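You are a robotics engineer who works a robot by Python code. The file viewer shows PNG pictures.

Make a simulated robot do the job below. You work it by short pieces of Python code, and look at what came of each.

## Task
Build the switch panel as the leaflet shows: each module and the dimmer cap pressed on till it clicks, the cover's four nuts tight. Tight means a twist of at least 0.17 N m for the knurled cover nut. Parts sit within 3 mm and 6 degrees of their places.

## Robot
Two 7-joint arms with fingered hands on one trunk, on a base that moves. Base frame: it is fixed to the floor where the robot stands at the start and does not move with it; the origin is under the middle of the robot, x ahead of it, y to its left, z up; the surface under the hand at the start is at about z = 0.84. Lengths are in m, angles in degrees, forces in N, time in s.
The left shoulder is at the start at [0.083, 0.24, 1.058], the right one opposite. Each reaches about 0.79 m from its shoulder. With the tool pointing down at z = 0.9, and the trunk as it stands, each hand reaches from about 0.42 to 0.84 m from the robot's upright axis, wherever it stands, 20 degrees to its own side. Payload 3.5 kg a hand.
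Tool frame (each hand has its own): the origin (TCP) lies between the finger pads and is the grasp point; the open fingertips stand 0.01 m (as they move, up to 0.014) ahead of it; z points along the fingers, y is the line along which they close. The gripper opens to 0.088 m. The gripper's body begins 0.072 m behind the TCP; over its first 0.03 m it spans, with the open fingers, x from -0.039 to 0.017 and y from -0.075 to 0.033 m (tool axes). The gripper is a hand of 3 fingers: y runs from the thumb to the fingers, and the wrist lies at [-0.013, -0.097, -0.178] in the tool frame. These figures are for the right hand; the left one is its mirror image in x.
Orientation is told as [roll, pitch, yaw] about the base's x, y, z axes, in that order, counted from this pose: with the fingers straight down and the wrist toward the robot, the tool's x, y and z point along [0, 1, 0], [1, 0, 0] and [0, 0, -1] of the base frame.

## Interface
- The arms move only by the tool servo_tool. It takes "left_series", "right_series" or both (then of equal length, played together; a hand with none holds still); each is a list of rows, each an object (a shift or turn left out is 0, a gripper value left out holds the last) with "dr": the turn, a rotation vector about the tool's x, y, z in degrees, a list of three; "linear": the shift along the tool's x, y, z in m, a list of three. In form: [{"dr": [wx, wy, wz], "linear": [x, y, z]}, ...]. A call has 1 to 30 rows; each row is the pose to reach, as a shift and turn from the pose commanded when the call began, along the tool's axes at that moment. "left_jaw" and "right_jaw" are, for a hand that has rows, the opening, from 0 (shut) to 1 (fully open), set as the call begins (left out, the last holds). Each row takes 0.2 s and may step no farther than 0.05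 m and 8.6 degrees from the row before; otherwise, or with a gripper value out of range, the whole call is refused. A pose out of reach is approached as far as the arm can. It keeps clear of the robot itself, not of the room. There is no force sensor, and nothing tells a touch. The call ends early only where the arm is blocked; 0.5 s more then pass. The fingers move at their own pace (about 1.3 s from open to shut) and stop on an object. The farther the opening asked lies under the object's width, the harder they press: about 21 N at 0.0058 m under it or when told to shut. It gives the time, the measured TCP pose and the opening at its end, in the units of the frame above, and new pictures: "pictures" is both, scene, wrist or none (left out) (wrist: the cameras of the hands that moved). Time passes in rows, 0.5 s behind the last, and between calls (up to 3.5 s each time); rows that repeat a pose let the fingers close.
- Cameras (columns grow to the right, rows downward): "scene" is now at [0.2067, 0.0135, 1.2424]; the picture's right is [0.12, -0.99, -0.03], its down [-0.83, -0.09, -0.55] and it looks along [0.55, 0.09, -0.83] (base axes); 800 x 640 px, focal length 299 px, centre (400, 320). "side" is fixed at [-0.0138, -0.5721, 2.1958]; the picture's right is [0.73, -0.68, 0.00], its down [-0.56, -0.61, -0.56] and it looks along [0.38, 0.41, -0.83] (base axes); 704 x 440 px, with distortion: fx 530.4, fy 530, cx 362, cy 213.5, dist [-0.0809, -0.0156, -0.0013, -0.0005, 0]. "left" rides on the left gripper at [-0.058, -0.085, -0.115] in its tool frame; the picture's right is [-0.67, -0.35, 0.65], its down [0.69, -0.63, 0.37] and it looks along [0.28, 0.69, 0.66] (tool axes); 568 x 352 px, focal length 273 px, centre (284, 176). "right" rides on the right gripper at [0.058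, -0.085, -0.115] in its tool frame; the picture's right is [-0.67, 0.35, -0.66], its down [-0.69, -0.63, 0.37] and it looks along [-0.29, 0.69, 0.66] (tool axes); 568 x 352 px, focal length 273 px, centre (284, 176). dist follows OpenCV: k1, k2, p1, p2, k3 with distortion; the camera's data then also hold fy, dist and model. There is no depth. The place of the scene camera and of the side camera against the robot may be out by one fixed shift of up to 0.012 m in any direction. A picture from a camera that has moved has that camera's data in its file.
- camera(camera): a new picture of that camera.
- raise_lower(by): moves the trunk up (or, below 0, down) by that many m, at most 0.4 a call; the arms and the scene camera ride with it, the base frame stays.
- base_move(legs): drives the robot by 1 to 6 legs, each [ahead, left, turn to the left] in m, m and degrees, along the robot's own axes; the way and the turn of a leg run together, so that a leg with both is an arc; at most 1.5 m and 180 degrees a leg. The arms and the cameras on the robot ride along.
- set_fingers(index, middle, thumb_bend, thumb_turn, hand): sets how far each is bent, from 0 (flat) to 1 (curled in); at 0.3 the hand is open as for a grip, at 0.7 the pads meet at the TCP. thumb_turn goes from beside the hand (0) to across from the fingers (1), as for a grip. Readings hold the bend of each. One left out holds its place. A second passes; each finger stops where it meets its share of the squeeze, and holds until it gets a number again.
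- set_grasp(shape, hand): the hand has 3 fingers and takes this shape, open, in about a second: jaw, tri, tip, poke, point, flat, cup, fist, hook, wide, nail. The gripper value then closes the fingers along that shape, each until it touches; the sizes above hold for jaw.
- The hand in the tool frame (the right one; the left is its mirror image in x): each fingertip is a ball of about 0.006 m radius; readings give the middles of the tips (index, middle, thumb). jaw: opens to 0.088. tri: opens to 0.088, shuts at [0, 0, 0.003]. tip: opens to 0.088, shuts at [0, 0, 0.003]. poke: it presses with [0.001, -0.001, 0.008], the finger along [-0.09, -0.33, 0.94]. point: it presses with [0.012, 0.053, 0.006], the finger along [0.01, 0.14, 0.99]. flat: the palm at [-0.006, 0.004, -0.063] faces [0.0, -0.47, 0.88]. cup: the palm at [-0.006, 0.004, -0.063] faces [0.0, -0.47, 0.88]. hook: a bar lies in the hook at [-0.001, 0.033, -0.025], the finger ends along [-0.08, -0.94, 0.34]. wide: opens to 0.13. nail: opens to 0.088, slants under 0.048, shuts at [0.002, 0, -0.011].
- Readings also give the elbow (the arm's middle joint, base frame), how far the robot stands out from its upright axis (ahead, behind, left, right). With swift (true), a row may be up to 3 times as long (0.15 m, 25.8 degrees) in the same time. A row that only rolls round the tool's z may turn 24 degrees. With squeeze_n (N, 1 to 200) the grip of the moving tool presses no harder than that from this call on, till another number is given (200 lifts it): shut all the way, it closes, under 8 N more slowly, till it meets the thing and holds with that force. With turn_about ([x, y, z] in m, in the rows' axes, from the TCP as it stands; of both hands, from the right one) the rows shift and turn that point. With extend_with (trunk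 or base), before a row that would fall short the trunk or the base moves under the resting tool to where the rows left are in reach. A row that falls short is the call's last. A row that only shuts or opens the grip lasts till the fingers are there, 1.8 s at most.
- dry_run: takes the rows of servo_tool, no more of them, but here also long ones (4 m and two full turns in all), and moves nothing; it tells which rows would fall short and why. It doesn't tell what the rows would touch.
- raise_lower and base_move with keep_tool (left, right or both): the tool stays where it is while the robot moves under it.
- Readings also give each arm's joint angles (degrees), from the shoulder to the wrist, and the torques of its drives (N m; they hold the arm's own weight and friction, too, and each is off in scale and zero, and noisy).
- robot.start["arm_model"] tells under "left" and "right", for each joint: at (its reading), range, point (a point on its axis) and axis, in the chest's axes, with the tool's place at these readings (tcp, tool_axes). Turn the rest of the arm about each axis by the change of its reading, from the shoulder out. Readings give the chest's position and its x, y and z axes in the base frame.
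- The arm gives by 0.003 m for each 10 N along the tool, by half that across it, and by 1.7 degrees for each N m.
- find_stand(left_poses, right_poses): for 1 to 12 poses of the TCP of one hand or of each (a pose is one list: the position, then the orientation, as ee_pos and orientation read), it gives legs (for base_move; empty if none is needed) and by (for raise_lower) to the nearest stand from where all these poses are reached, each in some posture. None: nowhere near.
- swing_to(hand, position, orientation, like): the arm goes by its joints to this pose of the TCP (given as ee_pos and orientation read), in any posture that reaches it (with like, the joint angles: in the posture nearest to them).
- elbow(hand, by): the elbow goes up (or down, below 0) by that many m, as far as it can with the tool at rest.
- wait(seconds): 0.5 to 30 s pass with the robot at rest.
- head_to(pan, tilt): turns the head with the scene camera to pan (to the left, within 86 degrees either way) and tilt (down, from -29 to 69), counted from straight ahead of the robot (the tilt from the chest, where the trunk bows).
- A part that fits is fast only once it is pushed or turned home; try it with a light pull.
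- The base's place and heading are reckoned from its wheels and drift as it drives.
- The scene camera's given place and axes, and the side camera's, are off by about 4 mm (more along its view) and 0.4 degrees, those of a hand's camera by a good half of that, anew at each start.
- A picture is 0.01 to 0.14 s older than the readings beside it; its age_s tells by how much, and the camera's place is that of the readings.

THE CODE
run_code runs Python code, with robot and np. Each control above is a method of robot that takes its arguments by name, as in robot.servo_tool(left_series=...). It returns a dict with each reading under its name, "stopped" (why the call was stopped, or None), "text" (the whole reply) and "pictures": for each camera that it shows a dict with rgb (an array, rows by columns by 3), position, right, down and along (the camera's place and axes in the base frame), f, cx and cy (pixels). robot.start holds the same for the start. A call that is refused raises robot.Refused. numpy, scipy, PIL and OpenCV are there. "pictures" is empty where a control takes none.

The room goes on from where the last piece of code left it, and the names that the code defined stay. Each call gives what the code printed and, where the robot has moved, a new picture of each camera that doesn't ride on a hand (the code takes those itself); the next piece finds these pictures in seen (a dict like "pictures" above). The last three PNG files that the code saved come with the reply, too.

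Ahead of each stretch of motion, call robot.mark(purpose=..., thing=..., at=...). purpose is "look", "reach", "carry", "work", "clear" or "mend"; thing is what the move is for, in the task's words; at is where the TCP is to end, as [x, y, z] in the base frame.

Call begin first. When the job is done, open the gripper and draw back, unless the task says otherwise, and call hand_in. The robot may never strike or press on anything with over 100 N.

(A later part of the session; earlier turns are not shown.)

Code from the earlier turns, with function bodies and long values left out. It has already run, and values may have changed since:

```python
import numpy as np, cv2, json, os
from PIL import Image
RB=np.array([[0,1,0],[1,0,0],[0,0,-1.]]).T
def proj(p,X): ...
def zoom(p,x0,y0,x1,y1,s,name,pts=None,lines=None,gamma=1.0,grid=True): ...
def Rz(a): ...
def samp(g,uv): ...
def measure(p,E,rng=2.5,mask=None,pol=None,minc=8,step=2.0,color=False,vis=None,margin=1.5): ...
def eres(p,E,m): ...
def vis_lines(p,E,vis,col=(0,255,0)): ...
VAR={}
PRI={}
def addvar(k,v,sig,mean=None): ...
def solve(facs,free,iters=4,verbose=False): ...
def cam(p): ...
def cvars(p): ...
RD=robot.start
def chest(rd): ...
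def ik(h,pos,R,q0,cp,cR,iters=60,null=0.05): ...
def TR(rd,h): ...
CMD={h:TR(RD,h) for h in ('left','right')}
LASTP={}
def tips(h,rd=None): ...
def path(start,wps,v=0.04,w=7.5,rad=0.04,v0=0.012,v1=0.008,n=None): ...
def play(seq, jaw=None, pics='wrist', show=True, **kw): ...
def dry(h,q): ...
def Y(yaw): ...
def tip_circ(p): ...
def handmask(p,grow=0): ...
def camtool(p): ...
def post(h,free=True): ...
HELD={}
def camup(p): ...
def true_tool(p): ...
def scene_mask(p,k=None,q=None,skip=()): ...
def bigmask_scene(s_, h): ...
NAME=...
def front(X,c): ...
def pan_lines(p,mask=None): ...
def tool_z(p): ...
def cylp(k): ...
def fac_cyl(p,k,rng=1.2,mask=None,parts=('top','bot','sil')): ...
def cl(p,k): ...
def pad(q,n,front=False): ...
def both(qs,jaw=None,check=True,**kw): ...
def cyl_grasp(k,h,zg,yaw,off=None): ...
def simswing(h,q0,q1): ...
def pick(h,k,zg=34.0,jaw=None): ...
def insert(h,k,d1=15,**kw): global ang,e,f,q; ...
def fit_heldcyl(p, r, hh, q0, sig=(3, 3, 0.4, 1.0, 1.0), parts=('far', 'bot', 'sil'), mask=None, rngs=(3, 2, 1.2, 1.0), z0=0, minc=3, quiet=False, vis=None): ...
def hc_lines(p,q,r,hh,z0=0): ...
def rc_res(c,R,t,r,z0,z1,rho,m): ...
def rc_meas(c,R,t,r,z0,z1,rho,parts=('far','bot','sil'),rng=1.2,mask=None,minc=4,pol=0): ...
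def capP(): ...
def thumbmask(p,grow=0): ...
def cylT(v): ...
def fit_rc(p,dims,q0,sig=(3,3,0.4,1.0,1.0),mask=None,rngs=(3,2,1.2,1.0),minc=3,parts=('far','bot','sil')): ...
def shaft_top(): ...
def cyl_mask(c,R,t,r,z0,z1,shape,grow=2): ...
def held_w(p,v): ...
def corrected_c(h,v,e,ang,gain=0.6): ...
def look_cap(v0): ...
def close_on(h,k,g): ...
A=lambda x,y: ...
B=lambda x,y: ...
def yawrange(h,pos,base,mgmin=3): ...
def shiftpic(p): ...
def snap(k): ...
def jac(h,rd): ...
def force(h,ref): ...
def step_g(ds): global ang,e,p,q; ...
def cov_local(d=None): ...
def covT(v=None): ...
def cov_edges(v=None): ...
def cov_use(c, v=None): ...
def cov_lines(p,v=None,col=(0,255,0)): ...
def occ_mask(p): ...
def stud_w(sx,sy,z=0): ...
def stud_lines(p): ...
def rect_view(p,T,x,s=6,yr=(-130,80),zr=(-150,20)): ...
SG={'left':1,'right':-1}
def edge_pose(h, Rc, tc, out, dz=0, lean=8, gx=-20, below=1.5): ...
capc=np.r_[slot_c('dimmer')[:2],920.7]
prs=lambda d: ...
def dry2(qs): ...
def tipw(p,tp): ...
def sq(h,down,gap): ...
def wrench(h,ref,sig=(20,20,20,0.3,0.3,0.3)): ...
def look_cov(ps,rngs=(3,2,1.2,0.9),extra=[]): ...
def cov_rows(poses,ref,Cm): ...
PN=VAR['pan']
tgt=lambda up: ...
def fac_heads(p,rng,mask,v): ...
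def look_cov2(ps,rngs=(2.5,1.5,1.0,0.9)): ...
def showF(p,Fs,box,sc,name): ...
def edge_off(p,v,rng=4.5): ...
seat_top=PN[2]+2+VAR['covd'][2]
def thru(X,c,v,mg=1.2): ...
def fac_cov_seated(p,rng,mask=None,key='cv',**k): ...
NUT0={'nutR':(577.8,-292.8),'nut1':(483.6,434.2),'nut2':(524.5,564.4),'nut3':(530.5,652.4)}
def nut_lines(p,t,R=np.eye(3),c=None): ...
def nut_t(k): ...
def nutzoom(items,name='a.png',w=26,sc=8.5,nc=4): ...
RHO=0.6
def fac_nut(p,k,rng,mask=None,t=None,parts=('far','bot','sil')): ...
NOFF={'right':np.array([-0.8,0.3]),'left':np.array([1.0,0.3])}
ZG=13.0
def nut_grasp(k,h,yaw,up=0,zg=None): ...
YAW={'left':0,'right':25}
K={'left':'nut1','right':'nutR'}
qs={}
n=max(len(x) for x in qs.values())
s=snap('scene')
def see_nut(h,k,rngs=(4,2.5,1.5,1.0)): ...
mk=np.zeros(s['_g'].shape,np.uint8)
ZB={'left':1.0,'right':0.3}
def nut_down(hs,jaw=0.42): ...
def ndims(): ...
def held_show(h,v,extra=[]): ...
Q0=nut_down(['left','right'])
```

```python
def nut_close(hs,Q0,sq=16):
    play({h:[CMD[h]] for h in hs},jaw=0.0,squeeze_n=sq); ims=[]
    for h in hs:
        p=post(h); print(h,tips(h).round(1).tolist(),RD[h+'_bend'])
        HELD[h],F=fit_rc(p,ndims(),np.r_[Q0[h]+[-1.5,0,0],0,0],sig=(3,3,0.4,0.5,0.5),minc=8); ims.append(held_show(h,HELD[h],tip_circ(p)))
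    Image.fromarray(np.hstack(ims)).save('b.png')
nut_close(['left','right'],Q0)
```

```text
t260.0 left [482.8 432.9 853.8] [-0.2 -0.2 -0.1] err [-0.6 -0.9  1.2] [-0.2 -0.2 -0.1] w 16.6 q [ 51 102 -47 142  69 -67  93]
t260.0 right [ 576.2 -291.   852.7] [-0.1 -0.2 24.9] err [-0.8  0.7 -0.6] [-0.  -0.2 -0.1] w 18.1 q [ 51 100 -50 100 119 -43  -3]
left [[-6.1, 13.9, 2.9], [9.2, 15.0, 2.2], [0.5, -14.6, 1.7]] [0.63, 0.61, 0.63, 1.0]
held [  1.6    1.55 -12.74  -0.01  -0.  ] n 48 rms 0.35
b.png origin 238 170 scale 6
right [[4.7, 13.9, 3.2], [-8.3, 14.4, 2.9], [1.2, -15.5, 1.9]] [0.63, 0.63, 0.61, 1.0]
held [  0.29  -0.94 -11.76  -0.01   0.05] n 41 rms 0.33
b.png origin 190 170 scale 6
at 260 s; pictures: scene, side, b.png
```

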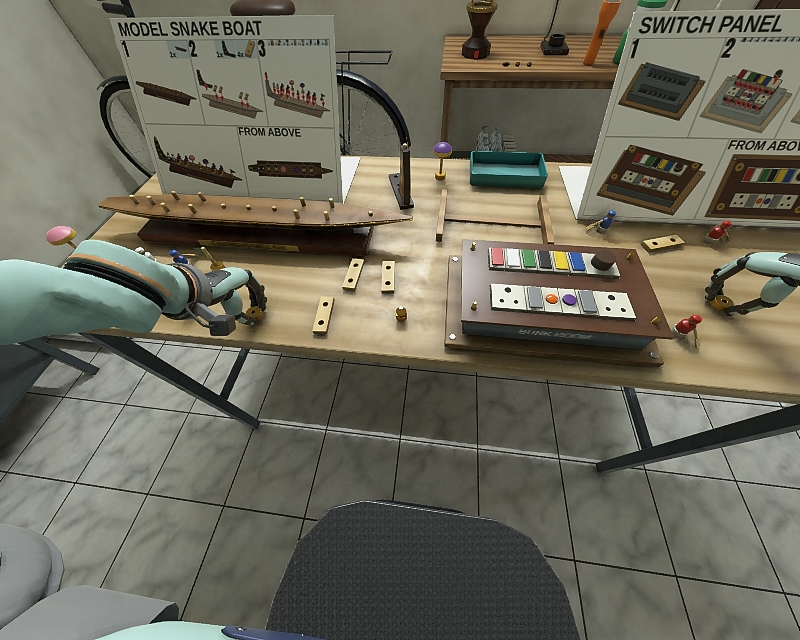

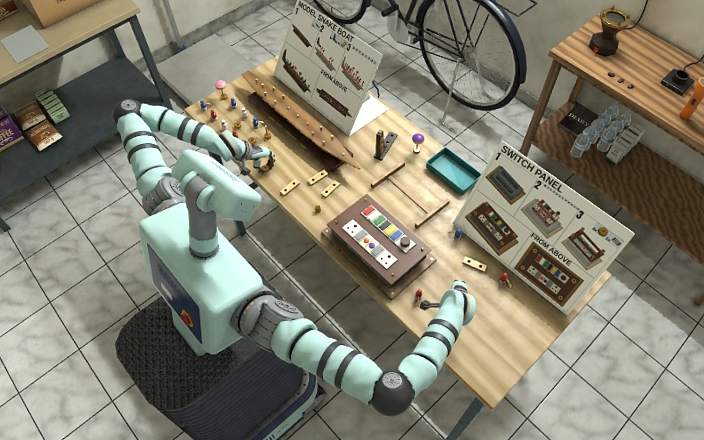

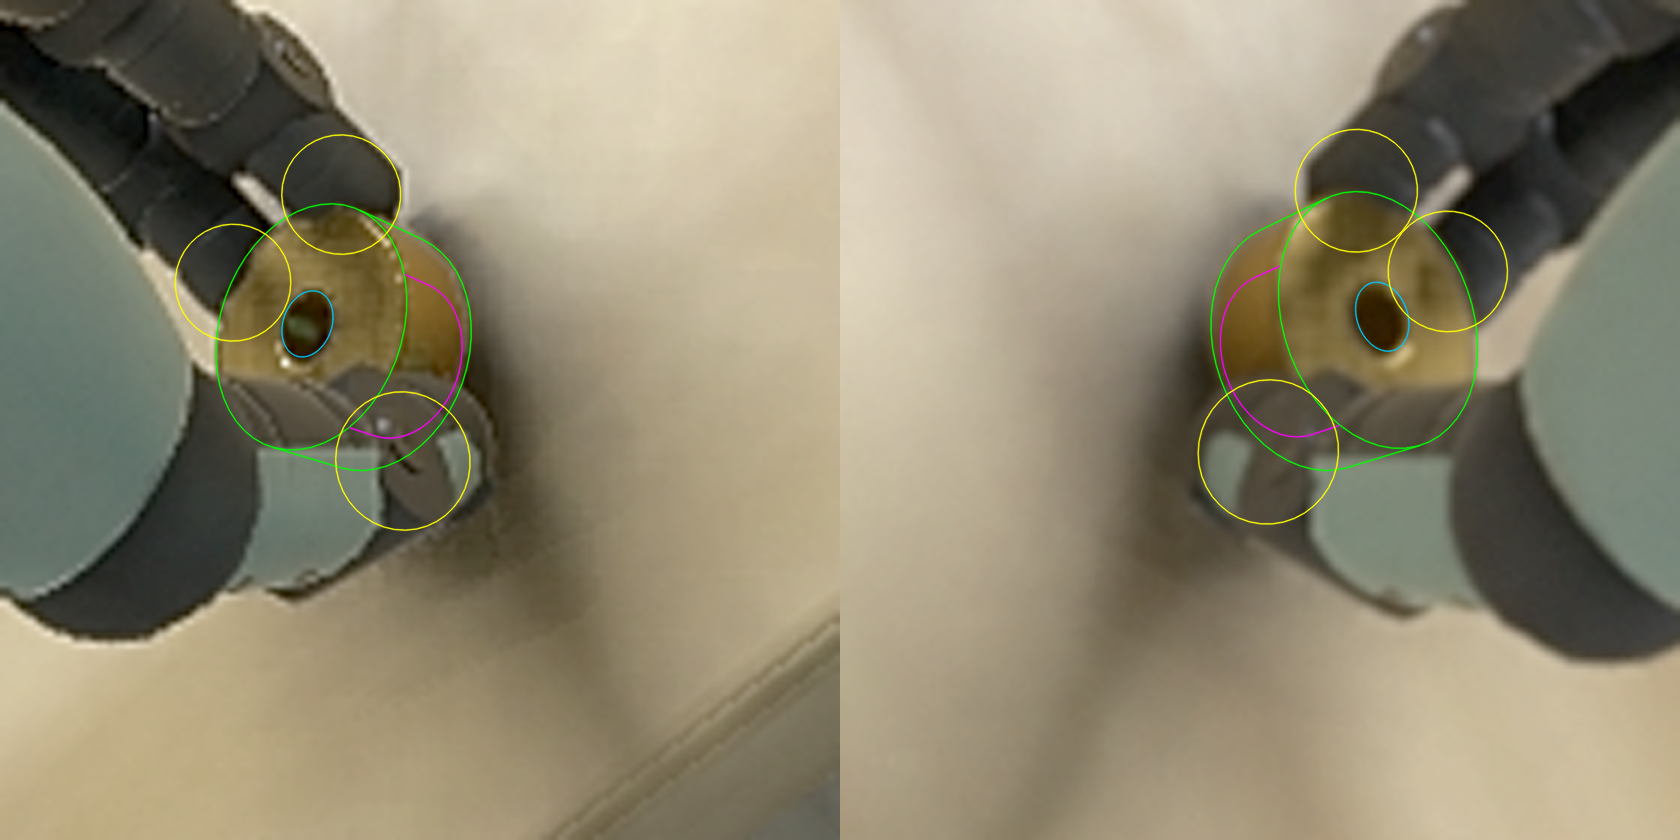

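```python
COVTOP=seat_top+0.3; STUDTOP=PN[2]+VAR['stud'][2]
ST={'left':(-1,1),'right':(1,-1)}
def nut_pose(h,yaw,z,v=None,st=None,d=(0,0)):
    # tool pose that puts the held nut's foot at height z over its stud
    v=HELD[h] if v is None else v; Rm,tm=cylT(v); Ru=Rz(yaw)@Rm.T; c=stud_w(*(st or ST[h])); return (np.r_[c[:2]+d,z]-Ru@tm)/1000,Ru@RB
for h,y0s,y1 in[('left',(40,55,70),-170),('right',(100,115,130),-100)]:
    for y0 in y0s:
        a=nut_pose(h,y0,STUDTOP+4); c=CMD[h]
        q=[(np.r_[c[0][:2],0.945],c[1]),(np.r_[a[0][:2],0.945],a[1]),a]+[nut_pose(h,y,905) for y in range(y0-10,y1-1,-10)]
        t=dry(h,q); print(h,y0,t.split('fingertips')[0][:420].replace('\n',' | '))
```

```text
left 40 left hand would fall short: row 24 (row 24: joint 5 at its end (1 is at the shoulder); short by 0.001 m and 5.0 degrees; another posture of the arm reaches the last pose; with extend_with the robot looks for a place from which the rows are in reach) | left 
left 55 every row is in reach | left 
left 70 left hand would fall short: row 2, 3, 4, 27 (row 2: the arm would meet the robot's body; short by 0.005 m and 1.0 degrees; another posture of the arm reaches the last pose; with extend_with the robot looks for a place from which the rows are in reach) | left 
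right 100 every row is in reach | right 
right 115 every row is in reach | right 
right 130 right hand would fall short: row 2, 3, 4 (row 2: joint 5 at its end (1 is at the shoulder); short by 0.03 m and 19.0 degrees; another posture of the arm reaches the last pose; with extend_with the robot looks for a place from which the rows are in reach) | right
at 260 s; pictures: scene, side
```

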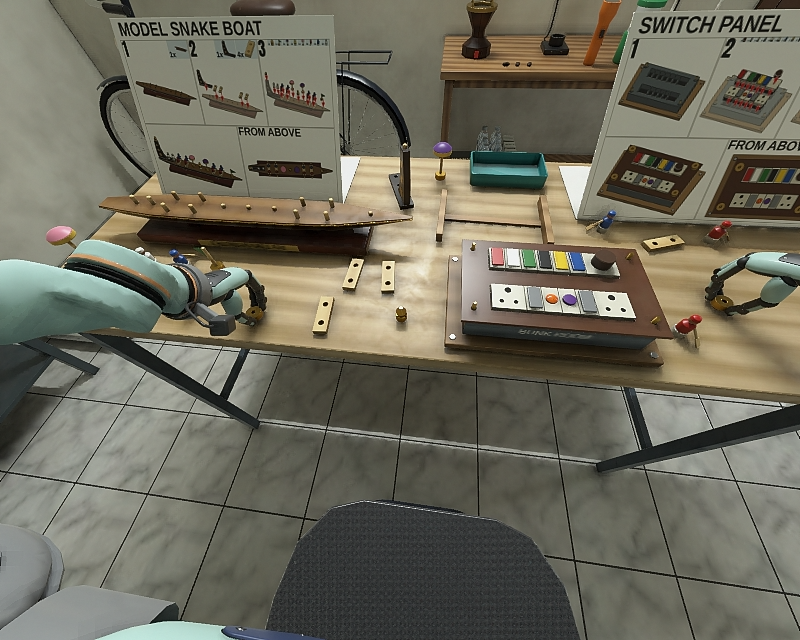

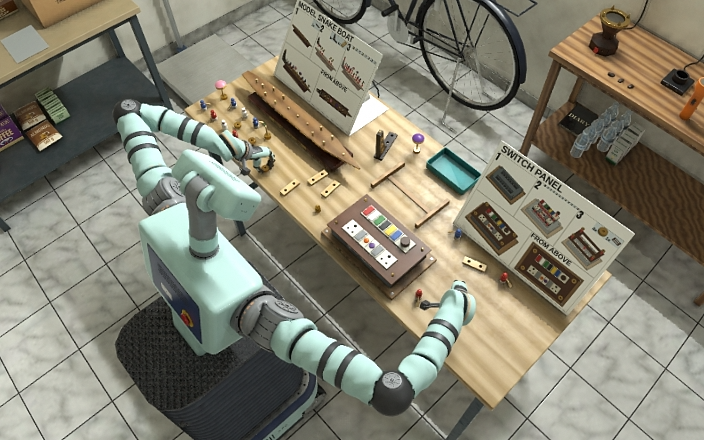

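```python
cp,cR=chest(RD); Y0={'left':45,'right':100}
def simq(h,poses):
    q=np.array(RD[h+'_joint angles']); out=[]
    for p_,R_ in poses: q,e_,mg,el=ik(h,p_,R_,q,cp,cR,iters=14); out.append((q.round(0).astype(int).tolist(),round(e_*1000,1),(el*1000).round(0).astype(int).tolist()))
    return out
def nut_carry_rows(h,yaw,gap=4.5,ztr=0.948,n=None,via=[]):
    a=nut_pose(h,yaw,STUDTOP+gap); c=CMD[h]
    return path(c,[(np.r_[c[0][:2],ztr-0.02],c[1])]+via+[(np.r_[a[0][:2],ztr],a[1]),a],v=0.042,w=8.0,rad=0.025,v0=0.01,v1=0.005,n=n)
qs={h:nut_carry_rows(h,Y0[h]) for h in SG}; n=max(len(x) for x in qs.values()); qs={h:nut_carry_rows(h,Y0[h],n=n) for h in SG}; print(n,dry2(qs).split('\n')[0])
for h in SG:
    o=simq(h,qs[h]+[nut_pose(h,Y0[h]-d,905) for d in range(0,181,10)]); print(h); 
    for x in o[n-1::3]: print('  ',x)
print(dry2({h:[qs[h][3],qs[h][n//2],qs[h][-1]]+[nut_pose(h,Y0[h]-d,905) for d in range(0,181,10)] for h in SG}).split('\n')[0])
print([(p_[0]*1000).round(0).tolist() for p_ in qs['right']]); print([(p_[0]*1000).round(0).tolist() for p_ in qs['left']])
```

```text
15 every row is in reach
left
   ([150, 16, -115, 99, 136, -90, 167], np.float64(0.0), [361, 259, 1275])
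   ([145, 23, -110, 108, 118, -85, 158], np.float64(0.0), [382, 294, 1266])
   ([130, 35, -97, 118, 95, -86, 137], np.float64(0.0), [424, 375, 1216])
   ([113, 45, -84, 122, 85, -77, 98], np.float64(0.0), [438, 443, 1151])
   ([103, 49, -75, 117, 94, -63, 49], np.float64(0.0), [435, 475, 1110])
   ([96, 45, -66, 105, 120, -69, 2], np.float64(0.0), [440, 469, 1073])
   ([92, 35, -58, 91, 140, -94, -24], np.float64(0.0), [449, 429, 1039])
right
   ([74, 62, -35, 73, 152, -120, -30], np.float64(0.0), [372, -304, 1027])
   ([65, 65, -29, 84, 138, -103, -19], np.float64(0.0), [346, -326, 1013])
   ([59, 72, -27, 99, 116, -84, 9], np.float64(0.0), [314, -351, 1017])
   ([61, 77, -34, 110, 95, -80, 50], np.float64(0.0), [305, -360, 1039])
   ([71, 76, -46, 115, 88, -98, 95], np.float64(0.0), [326, -347, 1057])
   ([89, 72, -66, 112, 98, -119, 138], np.float64(0.0), [361, -317, 1092])
   ([115, 64, -100, 102, 117, -118, 169], np.float64(0.0), [389, -262, 1170])
every row is in reach
[[577.0, -292.0, 867.0], [577.0, -292.0, 895.0], [579.0, -282.0, 926.0], [581.0, -272.0, 930.0], [584.0, -256.0, 933.0], [588.0, -240.0, 935.0], [591.0, -223.0, 937.0], [595.0, -207.0, 939.0], [598.0, -191.0, 941.0], [602.0, -174.0, 943.0], [605.0, -159.0, 945.0], [606.0, -151.0, 946.0], [608.0, -145.0, 945.0], [609.0, -137.0, 934.0], [609.0, -137.0, 927.0]]
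[[483.0, 434.0, 865.0], [483.0, 434.0, 888.0], [484.0, 429.0, 921.0], [485.0, 398.0, 930.0], [486.0, 360.0, 932.0], [487.0, 323.0, 935.0], [488.0, 286.0, 937.0], [489.0, 248.0, 939.0], [491.0, 211.0, 941.0], [492.0, 173.0, 943.0], [493.0, 140.0, 945.0], [494.0, 114.0, 947.0], [494.0, 99.0, 945.0], [494.0, 93.0, 934.0], [494.0, 93.0, 928.0]]
at 260 s; pictures: scene, side
```

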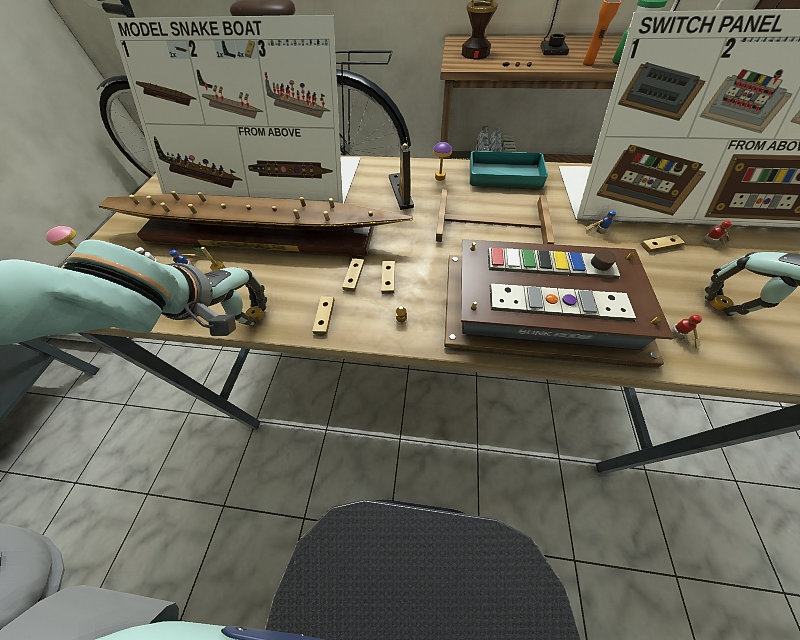

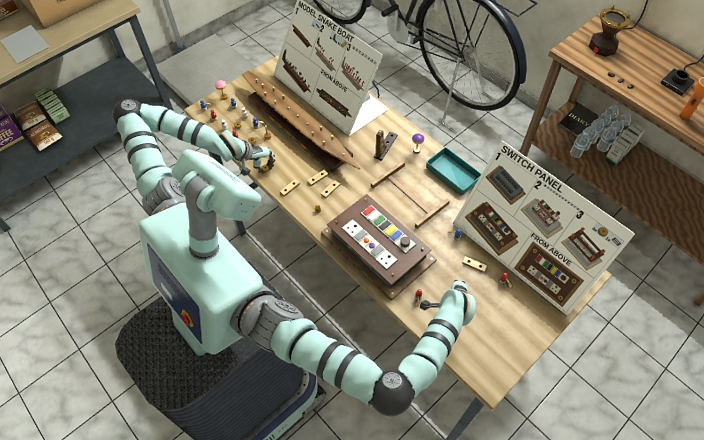

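```python
Y0={'left':30,'right':100}
qs={h:nut_carry_rows(h,Y0[h]) for h in SG}; n=max(len(x) for x in qs.values()); qs={h:nut_carry_rows(h,Y0[h],n=n) for h in SG}
robot.mark(purpose='carry',thing='cover nut',at=list(nut_pose('right',100,COVTOP+6)[0]))
both(qs)
for h in SG: post(h); print(h,tips(h).round(1).tolist())
s=snap('scene')
a=zoom(LASTP['left'],0,0,568,352,2,'a.png',lines=pan_lines(LASTP['left'])+stud_lines(LASTP['left']),gamma=0.8); b=zoom(LASTP['right'],0,0,568,352,2,'a.png',lines=pan_lines(LASTP['right'])+stud_lines(LASTP['right']),gamma=0.8); Image.fromarray(np.vstack([a,b])).save('a.png')
ims=[]
for h in SG:
    p=LASTP[h]; v,F=fit_rc(p,ndims(),HELD[h],sig=(3,3,0.6,1.5,1.5),minc=8); ims.append(held_show(h,v))
Image.fromarray(np.hstack(ims)).save('b.png')
```

```text
t263.5 left [492.1  92.4 930. ] [-0.3 -0.1 29.9] err [-1.6 -1.   2.3] [-0.2 -0.2 -0.1] w 16.2 q [ 136   25  -98  107  122 -106  170]
t263.5 right [ 608.8 -136.7  927.1] [ 0.  -0.2 99.9] err [-0.5  0.3  0.4] [ 0.1  0.  -0.1] w 17.2 q [  78   67  -46   75  155 -111  -36]
left [[-5.3, 12.6, 3.2], [10.4, 15.0, 3.5], [0.2, -15.2, 3.6]]
right [[4.9, 12.3, 3.0], [-9.2, 14.2, 3.7], [-0.7, -15.5, 2.1]]
a.png origin 0 0 scale 2
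a.png origin 0 0 scale 2
held [  0.62   2.55 -12.63   0.09  -0.59] n 42 rms 0.35
b.png origin 238 170 scale 6
held [ -0.7   -1.36 -11.69  -0.31  -0.46] n 55 rms 0.46
b.png origin 190 170 scale 6
at 263 s; pictures: scene, side, a.png, b.png
```

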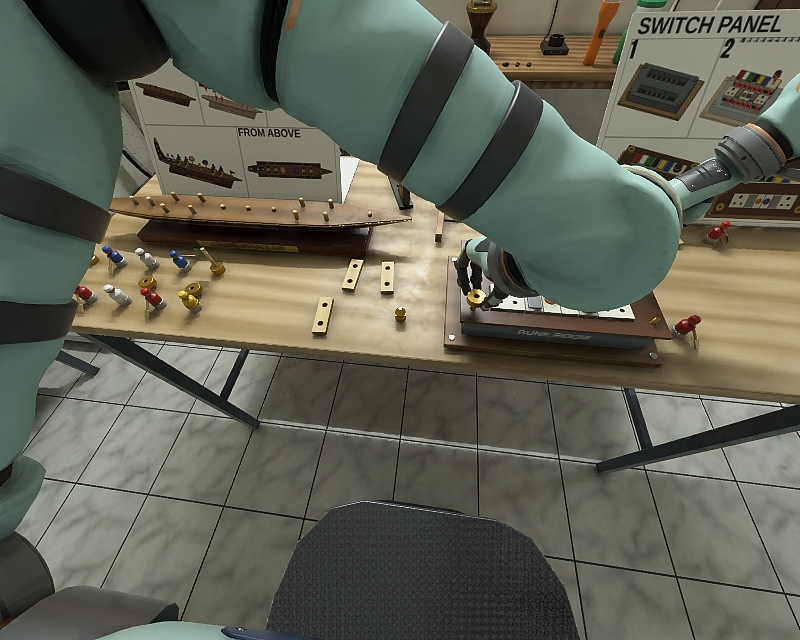

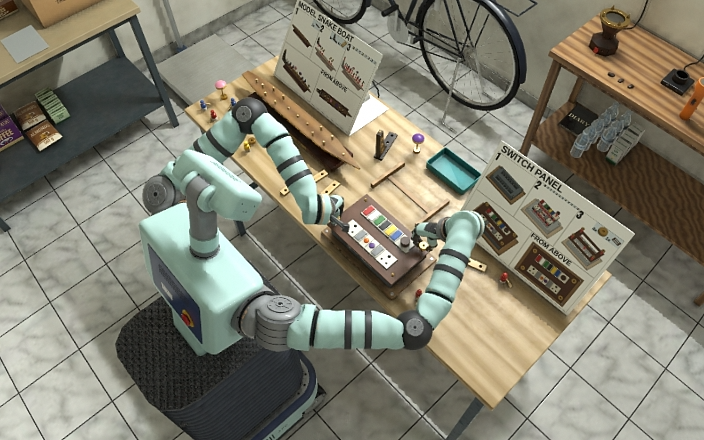

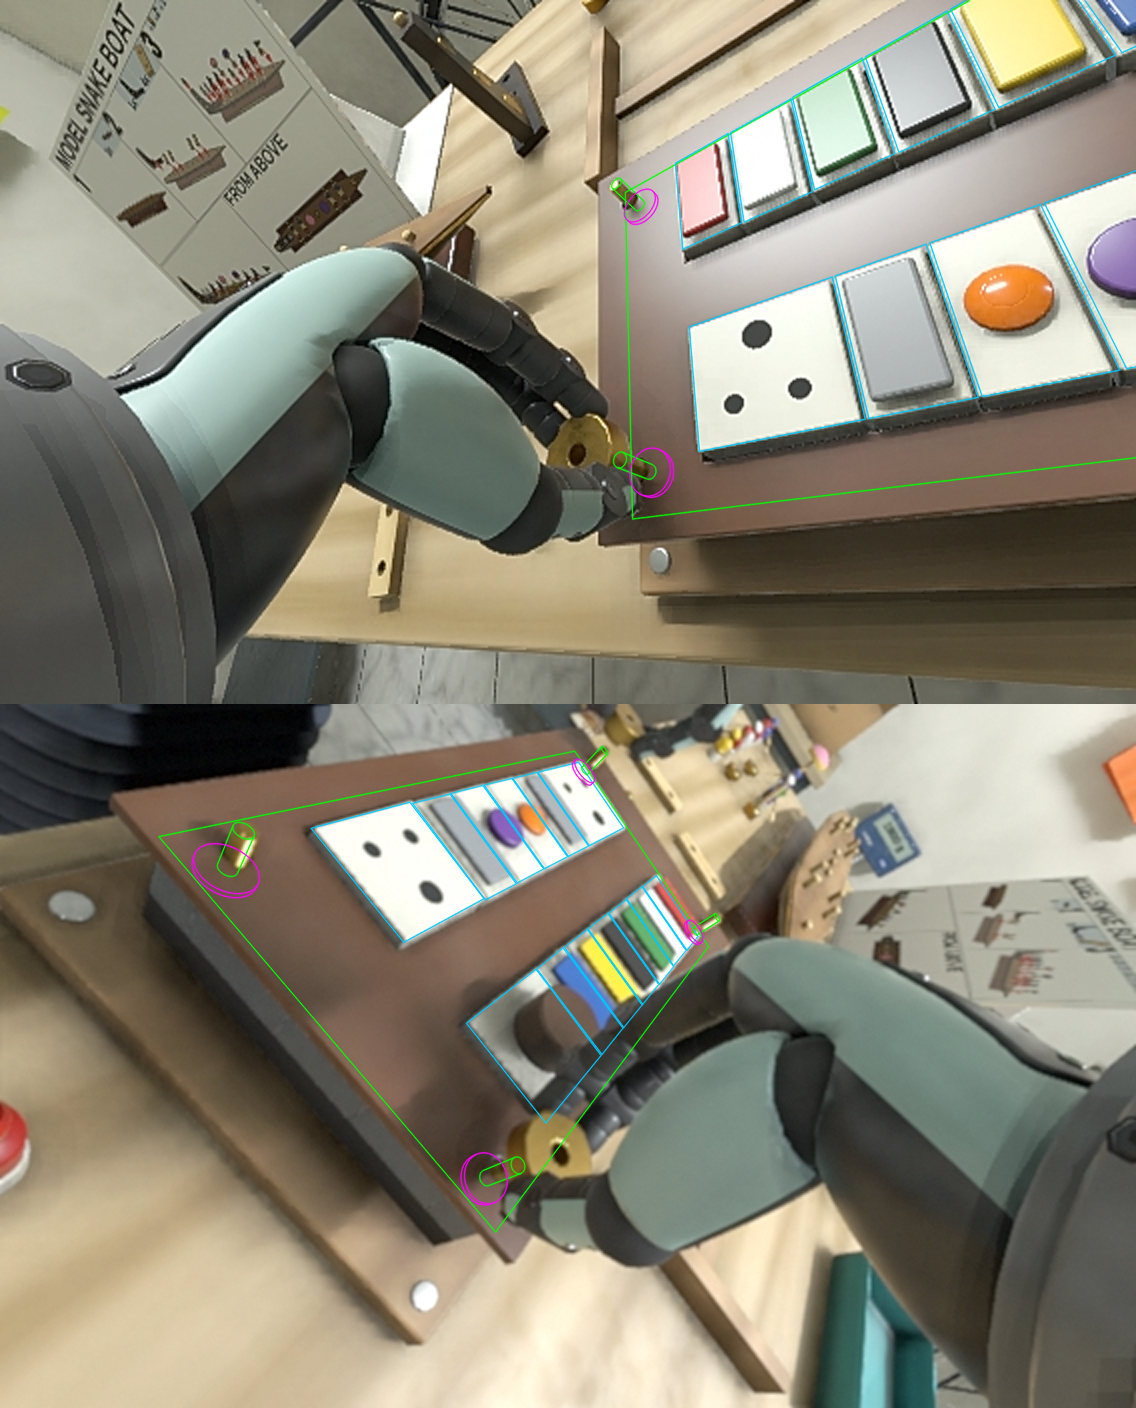

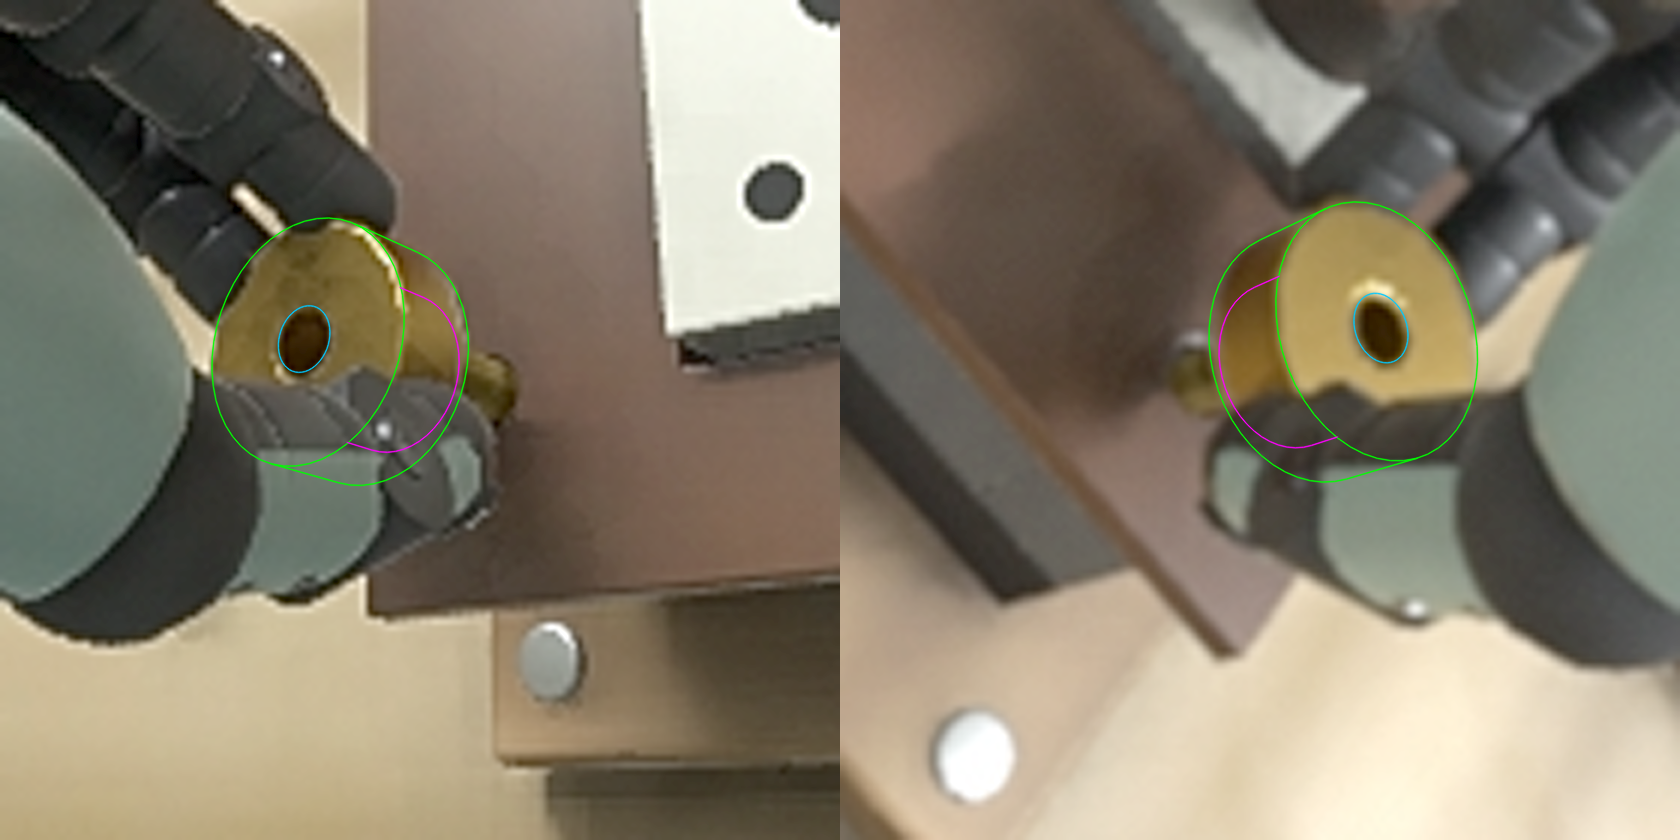

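```python
VAR['cv'][:]=np.r_[PN[0],PN[1],COVTOP,PN[3],0,0]; PRI['cv']=(VAR['cv'].copy(),np.array([.7,.7,.5,.3,.1,.1]))
NUTS_ON={}
def hullm(c,X,sh,grow=5):
    m=np.zeros(sh,np.uint8)
    if front(X,c).all(): cv2.fillConvexPoly(m,cv2.convexHull(np.clip(proj(c,X),-4000,4000).astype(np.int32)),1)
    return cv2.dilate(m,np.ones((grow,grow),np.uint8))
def cylX(t,r,z0,z1,R=np.eye(3)):
    a=np.linspace(0,6.28,16); return (np.concatenate([np.stack([r*np.cos(a),r*np.sin(a),0*a+z],1) for z in(z0,z1)])@R.T+t)/1000
def world_mask(p,extra=[]):
    c=cam(p); sh=p['_g'].shape; m=hullm(c,cylX(capc*[1,1,0],14,905,921),sh)
    for st,z in NUTS_ON.items(): m|=hullm(c,cylX(stud_w(*st)*[1,1,0],12,z,z+14),sh)
    for X in extra: m|=hullm(c,X,sh)
    return m
def fac_studs(p,rng,mask):
    Fs=[]
    for st in[(1,1),(1,-1),(-1,1),(-1,-1)]:
        t=stud_w(*st); c=cam(p)
        if st in NUTS_ON or not front(t[None]/1000,c)[0] or np.linalg.norm(t/1000-c['position'])>0.25: continue
        m=rc_meas(c,np.eye(3),t,2.5,8,18.6,0.4,parts=('far','sil'),rng=rng,mask=mask,minc=10)
        if len(m['S']): Fs.append(dict(vars=cvars(p),f=lambda m=m,t=t: rc_res(cam(p),np.eye(3),t,2.5,8,18.6,0.4,m),sig=1.0,m=dict(m,I=m['S']),p=p))
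    return Fs
def fac_covout(p,rng,mask):
    c=cam(p); us=cov_use(c,VAR['cv']); Ef=lambda: cov_edges(VAR['cv'])[:16]; ids=[i+12 if i+12 in us else i for i in range(4)]   # outline against the background
    m=measure(c,Ef(),rng,mask,minc=12,color=True,vis=lambda X,c_: front(X,c_),step=3,margin=3); ok=np.isin(m['I'],[i for i in ids if i<4]); m={a:x[ok] for a,x in m.items()}
    F=fac_cov_seated(p,rng,mask); return F
def loc_panel(p,mk,rngs=(2.5,1.5,1.0),free_cv=False):
    nk='n%d'%p['_id']
    if p['_cam']!='scene': PRI[nk]=(np.zeros(6),np.array([.8,.8,.8,.15,.15,.15]))
    heads=scene_mask(p) if p['_cam']!='scene' else 0*mk
    for rg in rngs:
        Fs=fac_heads(p,min(rg,2),mk,VAR['cv'])+[fac_cov_seated(p,rg,mk|scene_mask(p).astype(np.uint8))]+(fac_studs(p,rg,mk) if p['_cam']!='scene' else [])
        for F in Fs: F['c']=max(0.4,rg/2.5)
        solve(Fs,[nk])
    return Fs
def fac_held(p,key,rng):
    c=camup(p); mk=thumbmask(p); T=tips(p['_cam'],p['_rd'])/1000
    for u in proj(camtool(p),T[:2]): cv2.circle(mk,(int(round(u[0])),int(round(u[1]))),12,1,-1)
    m=rc_meas(c,*cylT(VAR[key]),*ndims(),rng=rng,mask=mk,minc=8)
    an=np.linspace(0,2*np.pi,17); B=np.stack([2.95*np.cos(an),2.95*np.sin(an),0*an+VAR['nutd'][2]-0.35],1); BE=np.stack([B[:-1],B[1:]],1)
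    Ef=lambda: (BE@cylT(VAR[key])[0].T+cylT(VAR[key])[1])/1000
    m2=measure(c,Ef(),rng,thumbmask(p),pol=[-1]*16,minc=15,step=1.0,margin=0.1)
    return [dict(vars=[key],f=lambda: rc_res(camup(p),*cylT(VAR[key]),*ndims(),m),sig=0.8,c=max(0.4,rng/3),m=m),dict(vars=[key],f=lambda: eres(camup(p),Ef(),m2),sig=1.0,c=max(0.5,rng/3),m=m2)]
def nut_world(p,v):
    R,t=true_tool(p); Rm,tm=cylT(v); return R@Rm,R@tm+t
def look_nut(h,sig=(3,3,0.4,1.5,1.5),s=None,v0=None,quiet=False):
    p=LASTP[h]; key='held_'+h; addvar(key,HELD[h] if v0 is None else v0,sig)
    for rg in(3,2,1.2,1.0): Fh=fac_held(p,key,rg); solve(Fh,[key])
    mk=handmask(p)|hullm(camup(p),cylX(cylT(VAR[key])[1],12,0,14),(352,568))|world_mask(p); Fs=loc_panel(p,mk); fr=[key,'n%d'%p['_id']]; ns=0
    if s is not None:
        R,t=nut_world(p,VAR[key]); bm=bigmask_scene(s,'left')|bigmask_scene(s,'right'); F2=loc_panel(s,bm|world_mask(s,[cylX(t,12,0,14)]),rngs=(0.9,)); fr.append('n%d'%s['_id']); Fs=Fs+F2
        an=np.linspace(0,2*np.pi,17); B=np.stack([2.95*np.cos(an),2.95*np.sin(an),0*an+13.8],1)
    solve(Fs+Fh,fr); v=VAR[key].copy(); R,t=nut_world(p,v); st=stud_w(*ST[h]); e=np.r_[t[:2]-st[:2],t[2]-COVTOP]; tilt=np.degrees(R[:2,2])
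    print(h,'held',v.round(2),'foot-stud',e.round(2),'tilt',tilt.round(1),'n',VAR['n%d'%p['_id']].round(2),'true-cmd',(true_tool(p)[1]-CMD[h][0]*1000).round(1),[len(F['m'].get('I',F['m'].get('S'))) for F in Fs+Fh])
    return v,e,tilt
def show_nuts(hs,V):
    Image.fromarray(np.hstack([held_show(h,V[h][0],stud_lines(LASTP[h])[0::2]+pan_lines(LASTP[h])) for h in hs])).save('b.png')
V={h:look_nut(h) for h in SG}; show_nuts(SG,V)
R,t=nut_world(LASTP['left'],V['left'][0]); u=proj(cam(s),t[None]/1000)[0]
loc_panel(s,bigmask_scene(s,'left')|bigmask_scene(s,'right')|world_mask(s,[cylX(t,12,0,14)]),rngs=(0.9,)); print(VAR['n%d'%s['_id']].round(2))
zoom(s,u[0]-25,u[1]-28,u[0]+25,u[1]+22,16,'a.png',lines=nut_lines(s,t,R)+stud_lines(s)[0::2]);
```

```text
left held [  0.66   2.54 -12.71  -0.11  -0.12] foot-stud [-2.88 -0.93 19.88] tilt [0.1 0.5] n [-1.06 -1.11 -0.95 -0.2   0.4   0.1 ] true-cmd [-1.5 -1.2  3. ] [405, 180, 95, 17, 16, 14]
right held [ -0.7   -1.29 -11.74   0.37  -0.2 ] foot-stud [ 0.78 -1.02 16.31] tilt [0.4 0. ] n [-0.11 -0.26 -0.06 -0.21 -0.24  0.01] true-cmd [ 0.3 -0.1 -0.6] [231, 22, 48, 9, 20, 17]
b.png origin 238 170 scale 6
b.png origin 190 170 scale 6
[-0.01  0.06  0.01 -0.02 -0.01  0.01]
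a.png origin 450 274 scale 16
at 263 s; pictures: b.png, a.png
```

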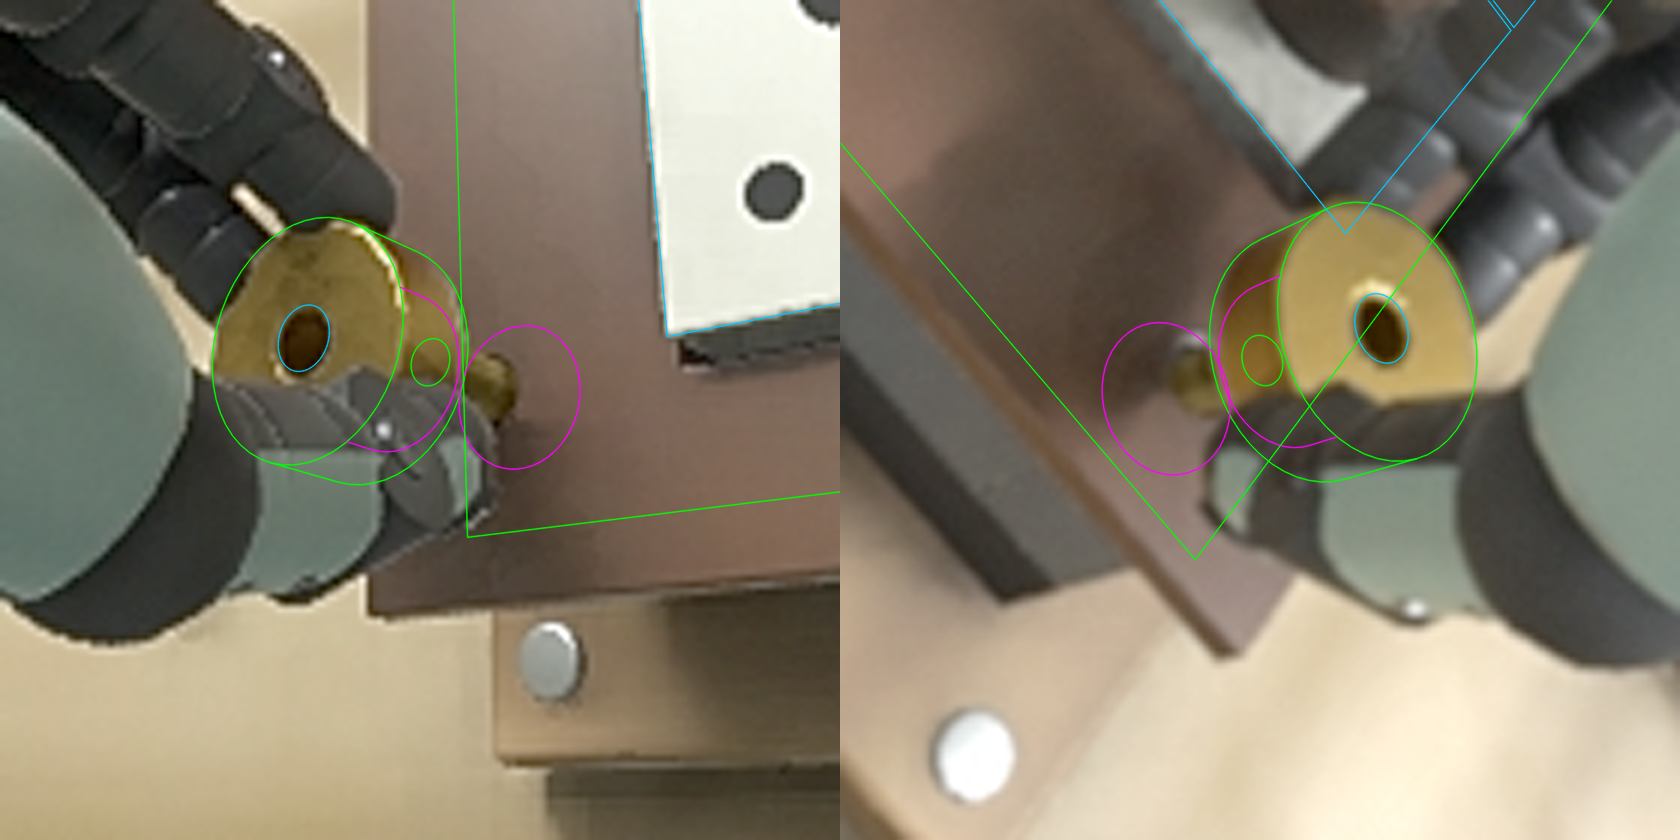

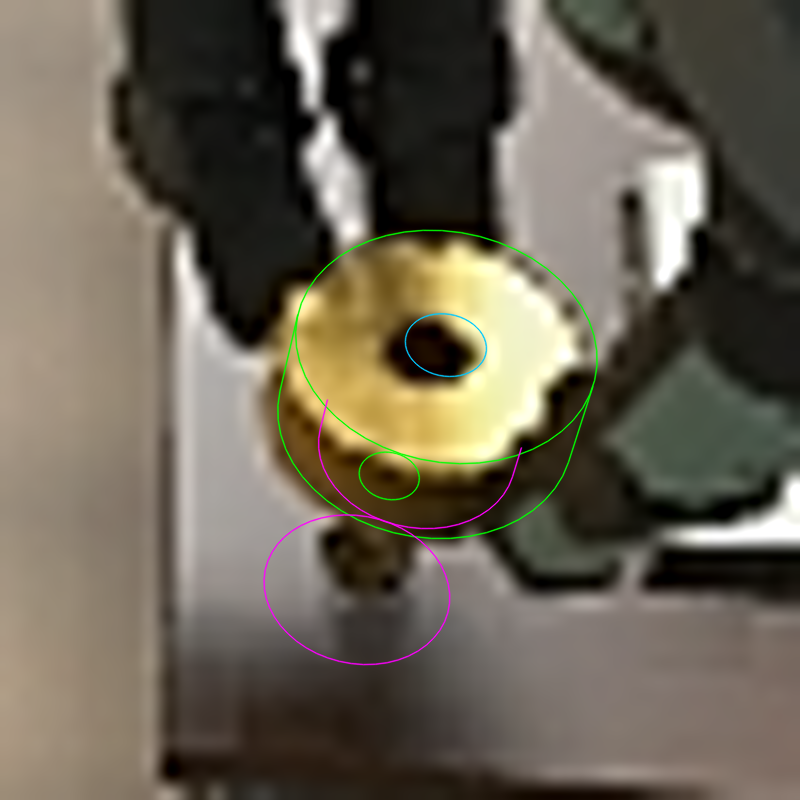

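```python
an_=np.linspace(0,2*np.pi,17)
def bore_pt(p,R,t,w=5):
    c=cam(p); u=proj(c,((R@[0,0,13.6]+t)/1000)[None])[0]; g=p['_g'].astype(float)
    for it in range(3):
        xs,ys=np.meshgrid(np.arange(-w,w+.01,0.25),np.arange(-w,w+.01,0.25)); uv=np.stack([xs.ravel(),ys.ravel()],1); ok=np.linalg.norm(uv/[1,0.8],axis=1)<w; uv=uv[ok]+u
        v=samp(g,uv); th=(v.min()+np.median(v))/2; wt=np.clip(th-v,0,None); u=(uv*wt[:,None]).sum(0)/wt.sum()
    return u
def look_nut(h,sig=(3,3,0.4,1.5,1.5),s=None,v0=None):
    p=LASTP[h]; key='held_'+h; addvar(key,HELD[h] if v0 is None else v0,sig); nk='n%d'%p['_id']
    for rg in(3,2,1.2,1.0): Fh=fac_held(p,key,rg); solve(Fh,[key])
    mk=handmask(p)|hullm(camup(p),cylX(cylT(VAR[key])[1],12,0,14),(352,568))|world_mask(p); Fs=loc_panel(p,mk); fr=[key,nk]; ex=[]
    if s is not None:
        R,t=nut_world(p,VAR[key]); bm=armmask(s); Fs=Fs+loc_panel(s,bm|world_mask(s,[cylX(t,20,0,30)]),rngs=(0.9,)); fr.append('n%d'%s['_id']); ub=bore_pt(s,R,t,3.6)
        def fb():
            R,t=nut_world(p,VAR[key]); return proj(cam(s),((R@[0,0,13.6]+t)/1000)[None])[0]-ub
        print('scene bore residual',fb().round(2)); ex=[dict(vars=[key,nk,'n%d'%s['_id']],f=fb,sig=0.2,c=3)]
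    solve(Fs+Fh+ex,fr); v=VAR[key].copy(); R,t=nut_world(p,v); st=stud_w(*ST[h]); e=np.r_[t[:2]-st[:2],t[2]-COVTOP]; tilt=np.degrees(R[:2,2])
    print(h,'held',v.round(2),'foot-stud',e.round(2),'tilt',tilt.round(1),'n',VAR[nk].round(2),'true-cmd',(true_tool(p)[1]-CMD[h][0]*1000).round(1),[len(F['m'].get('I',F['m'].get('S'))) for F in Fs+Fh],[x['f']().round(2) for x in ex])
    return v,e,tilt
def armmask(s):
    hsv=cv2.cvtColor(np.ascontiguousarray(s['rgb']),cv2.COLOR_RGB2HSV); m=((hsv[...,0]>62)&(hsv[...,0]<95)&(hsv[...,1]>25)).astype(np.uint8)
    m=cv2.morphologyEx(m,cv2.MORPH_OPEN,np.ones((3,3),np.uint8)); m=cv2.dilate(m,np.ones((9,9),np.uint8))
    for h in SG:
        t,R=TR(s['_rd'],h); sx=-1 if h=='left' else 1
        for B in([(x,y,z) for x in(-25,25) for y in(-35,35) for z in(-80,10)],[(x,y,z) for x in(-45,45) for y in(-110,20) for z in(-150,-70)],[(sx*x,y,z) for x in(20,85) for y in(-115,-60) for z in(-145,-95)]): m|=hullm(cam(s),np.array(B)/1000@R.T+t,m.shape)
    return m
V['left']=look_nut('left',sig=(3,3,1.0,1.5,1.5),s=s); print(VAR['n%d'%s['_id']].round(2))
R,t=nut_world(LASTP['left'],V['left'][0])
a=zoom(s,450,274,500,334,14,'a.png',lines=nut_lines(s,t,R)+stud_lines(s)[0::2]+vis_lines(cam(s),cov_edges(VAR['cv'])[:4],front,(255,255,0)))
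pr_=LASTP['right']; u=proj(cam(pr_),t[None]/1000)[0]; print(u); b=zoom(pr_,int(u[0])-25,0,int(u[0])+25,60,14,'a.png',lines=nut_lines(pr_,t,R)+stud_lines(pr_)[0::2],gamma=0.7); Image.fromarray(np.hstack([a,b])).save('a.png')
sd_=snap('side'); Rr,tr_=nut_world(pr_,V['right'][0]); u=proj(cam(sd_),tr_[None]/1000)[0]; zoom(sd_,int(u[0])-30,int(u[1])-25,int(u[0])+30,int(u[1])+25,16,'b.png',lines=nut_lines(sd_,tr_,Rr)+vis_lines(cam(sd_),cov_edges(VAR['cv'])[:4],front,(255,255,0)));
```

```text
scene bore residual [ 1.34 -0.38]
left held [  1.62   3.08 -13.99  -0.44  -0.09] foot-stud [-2.31  0.03 18.53] tilt [-0.1  0.8] n [-1.09 -1.03 -0.9  -0.18  0.41  0.09] true-cmd [-1.5 -1.2  2.9] [405, 180, 96, 18, 18, 0, 27, 16, 14] [array([ 0.08, -0.05])]
[ 0.04  0.07  0.04 -0.02 -0.01  0.03]
a.png origin 450 274 scale 14
[306.1837  16.2608]
a.png origin 281 0 scale 14
b.png origin 393 222 scale 16
at 263 s; pictures: a.png, b.png
```

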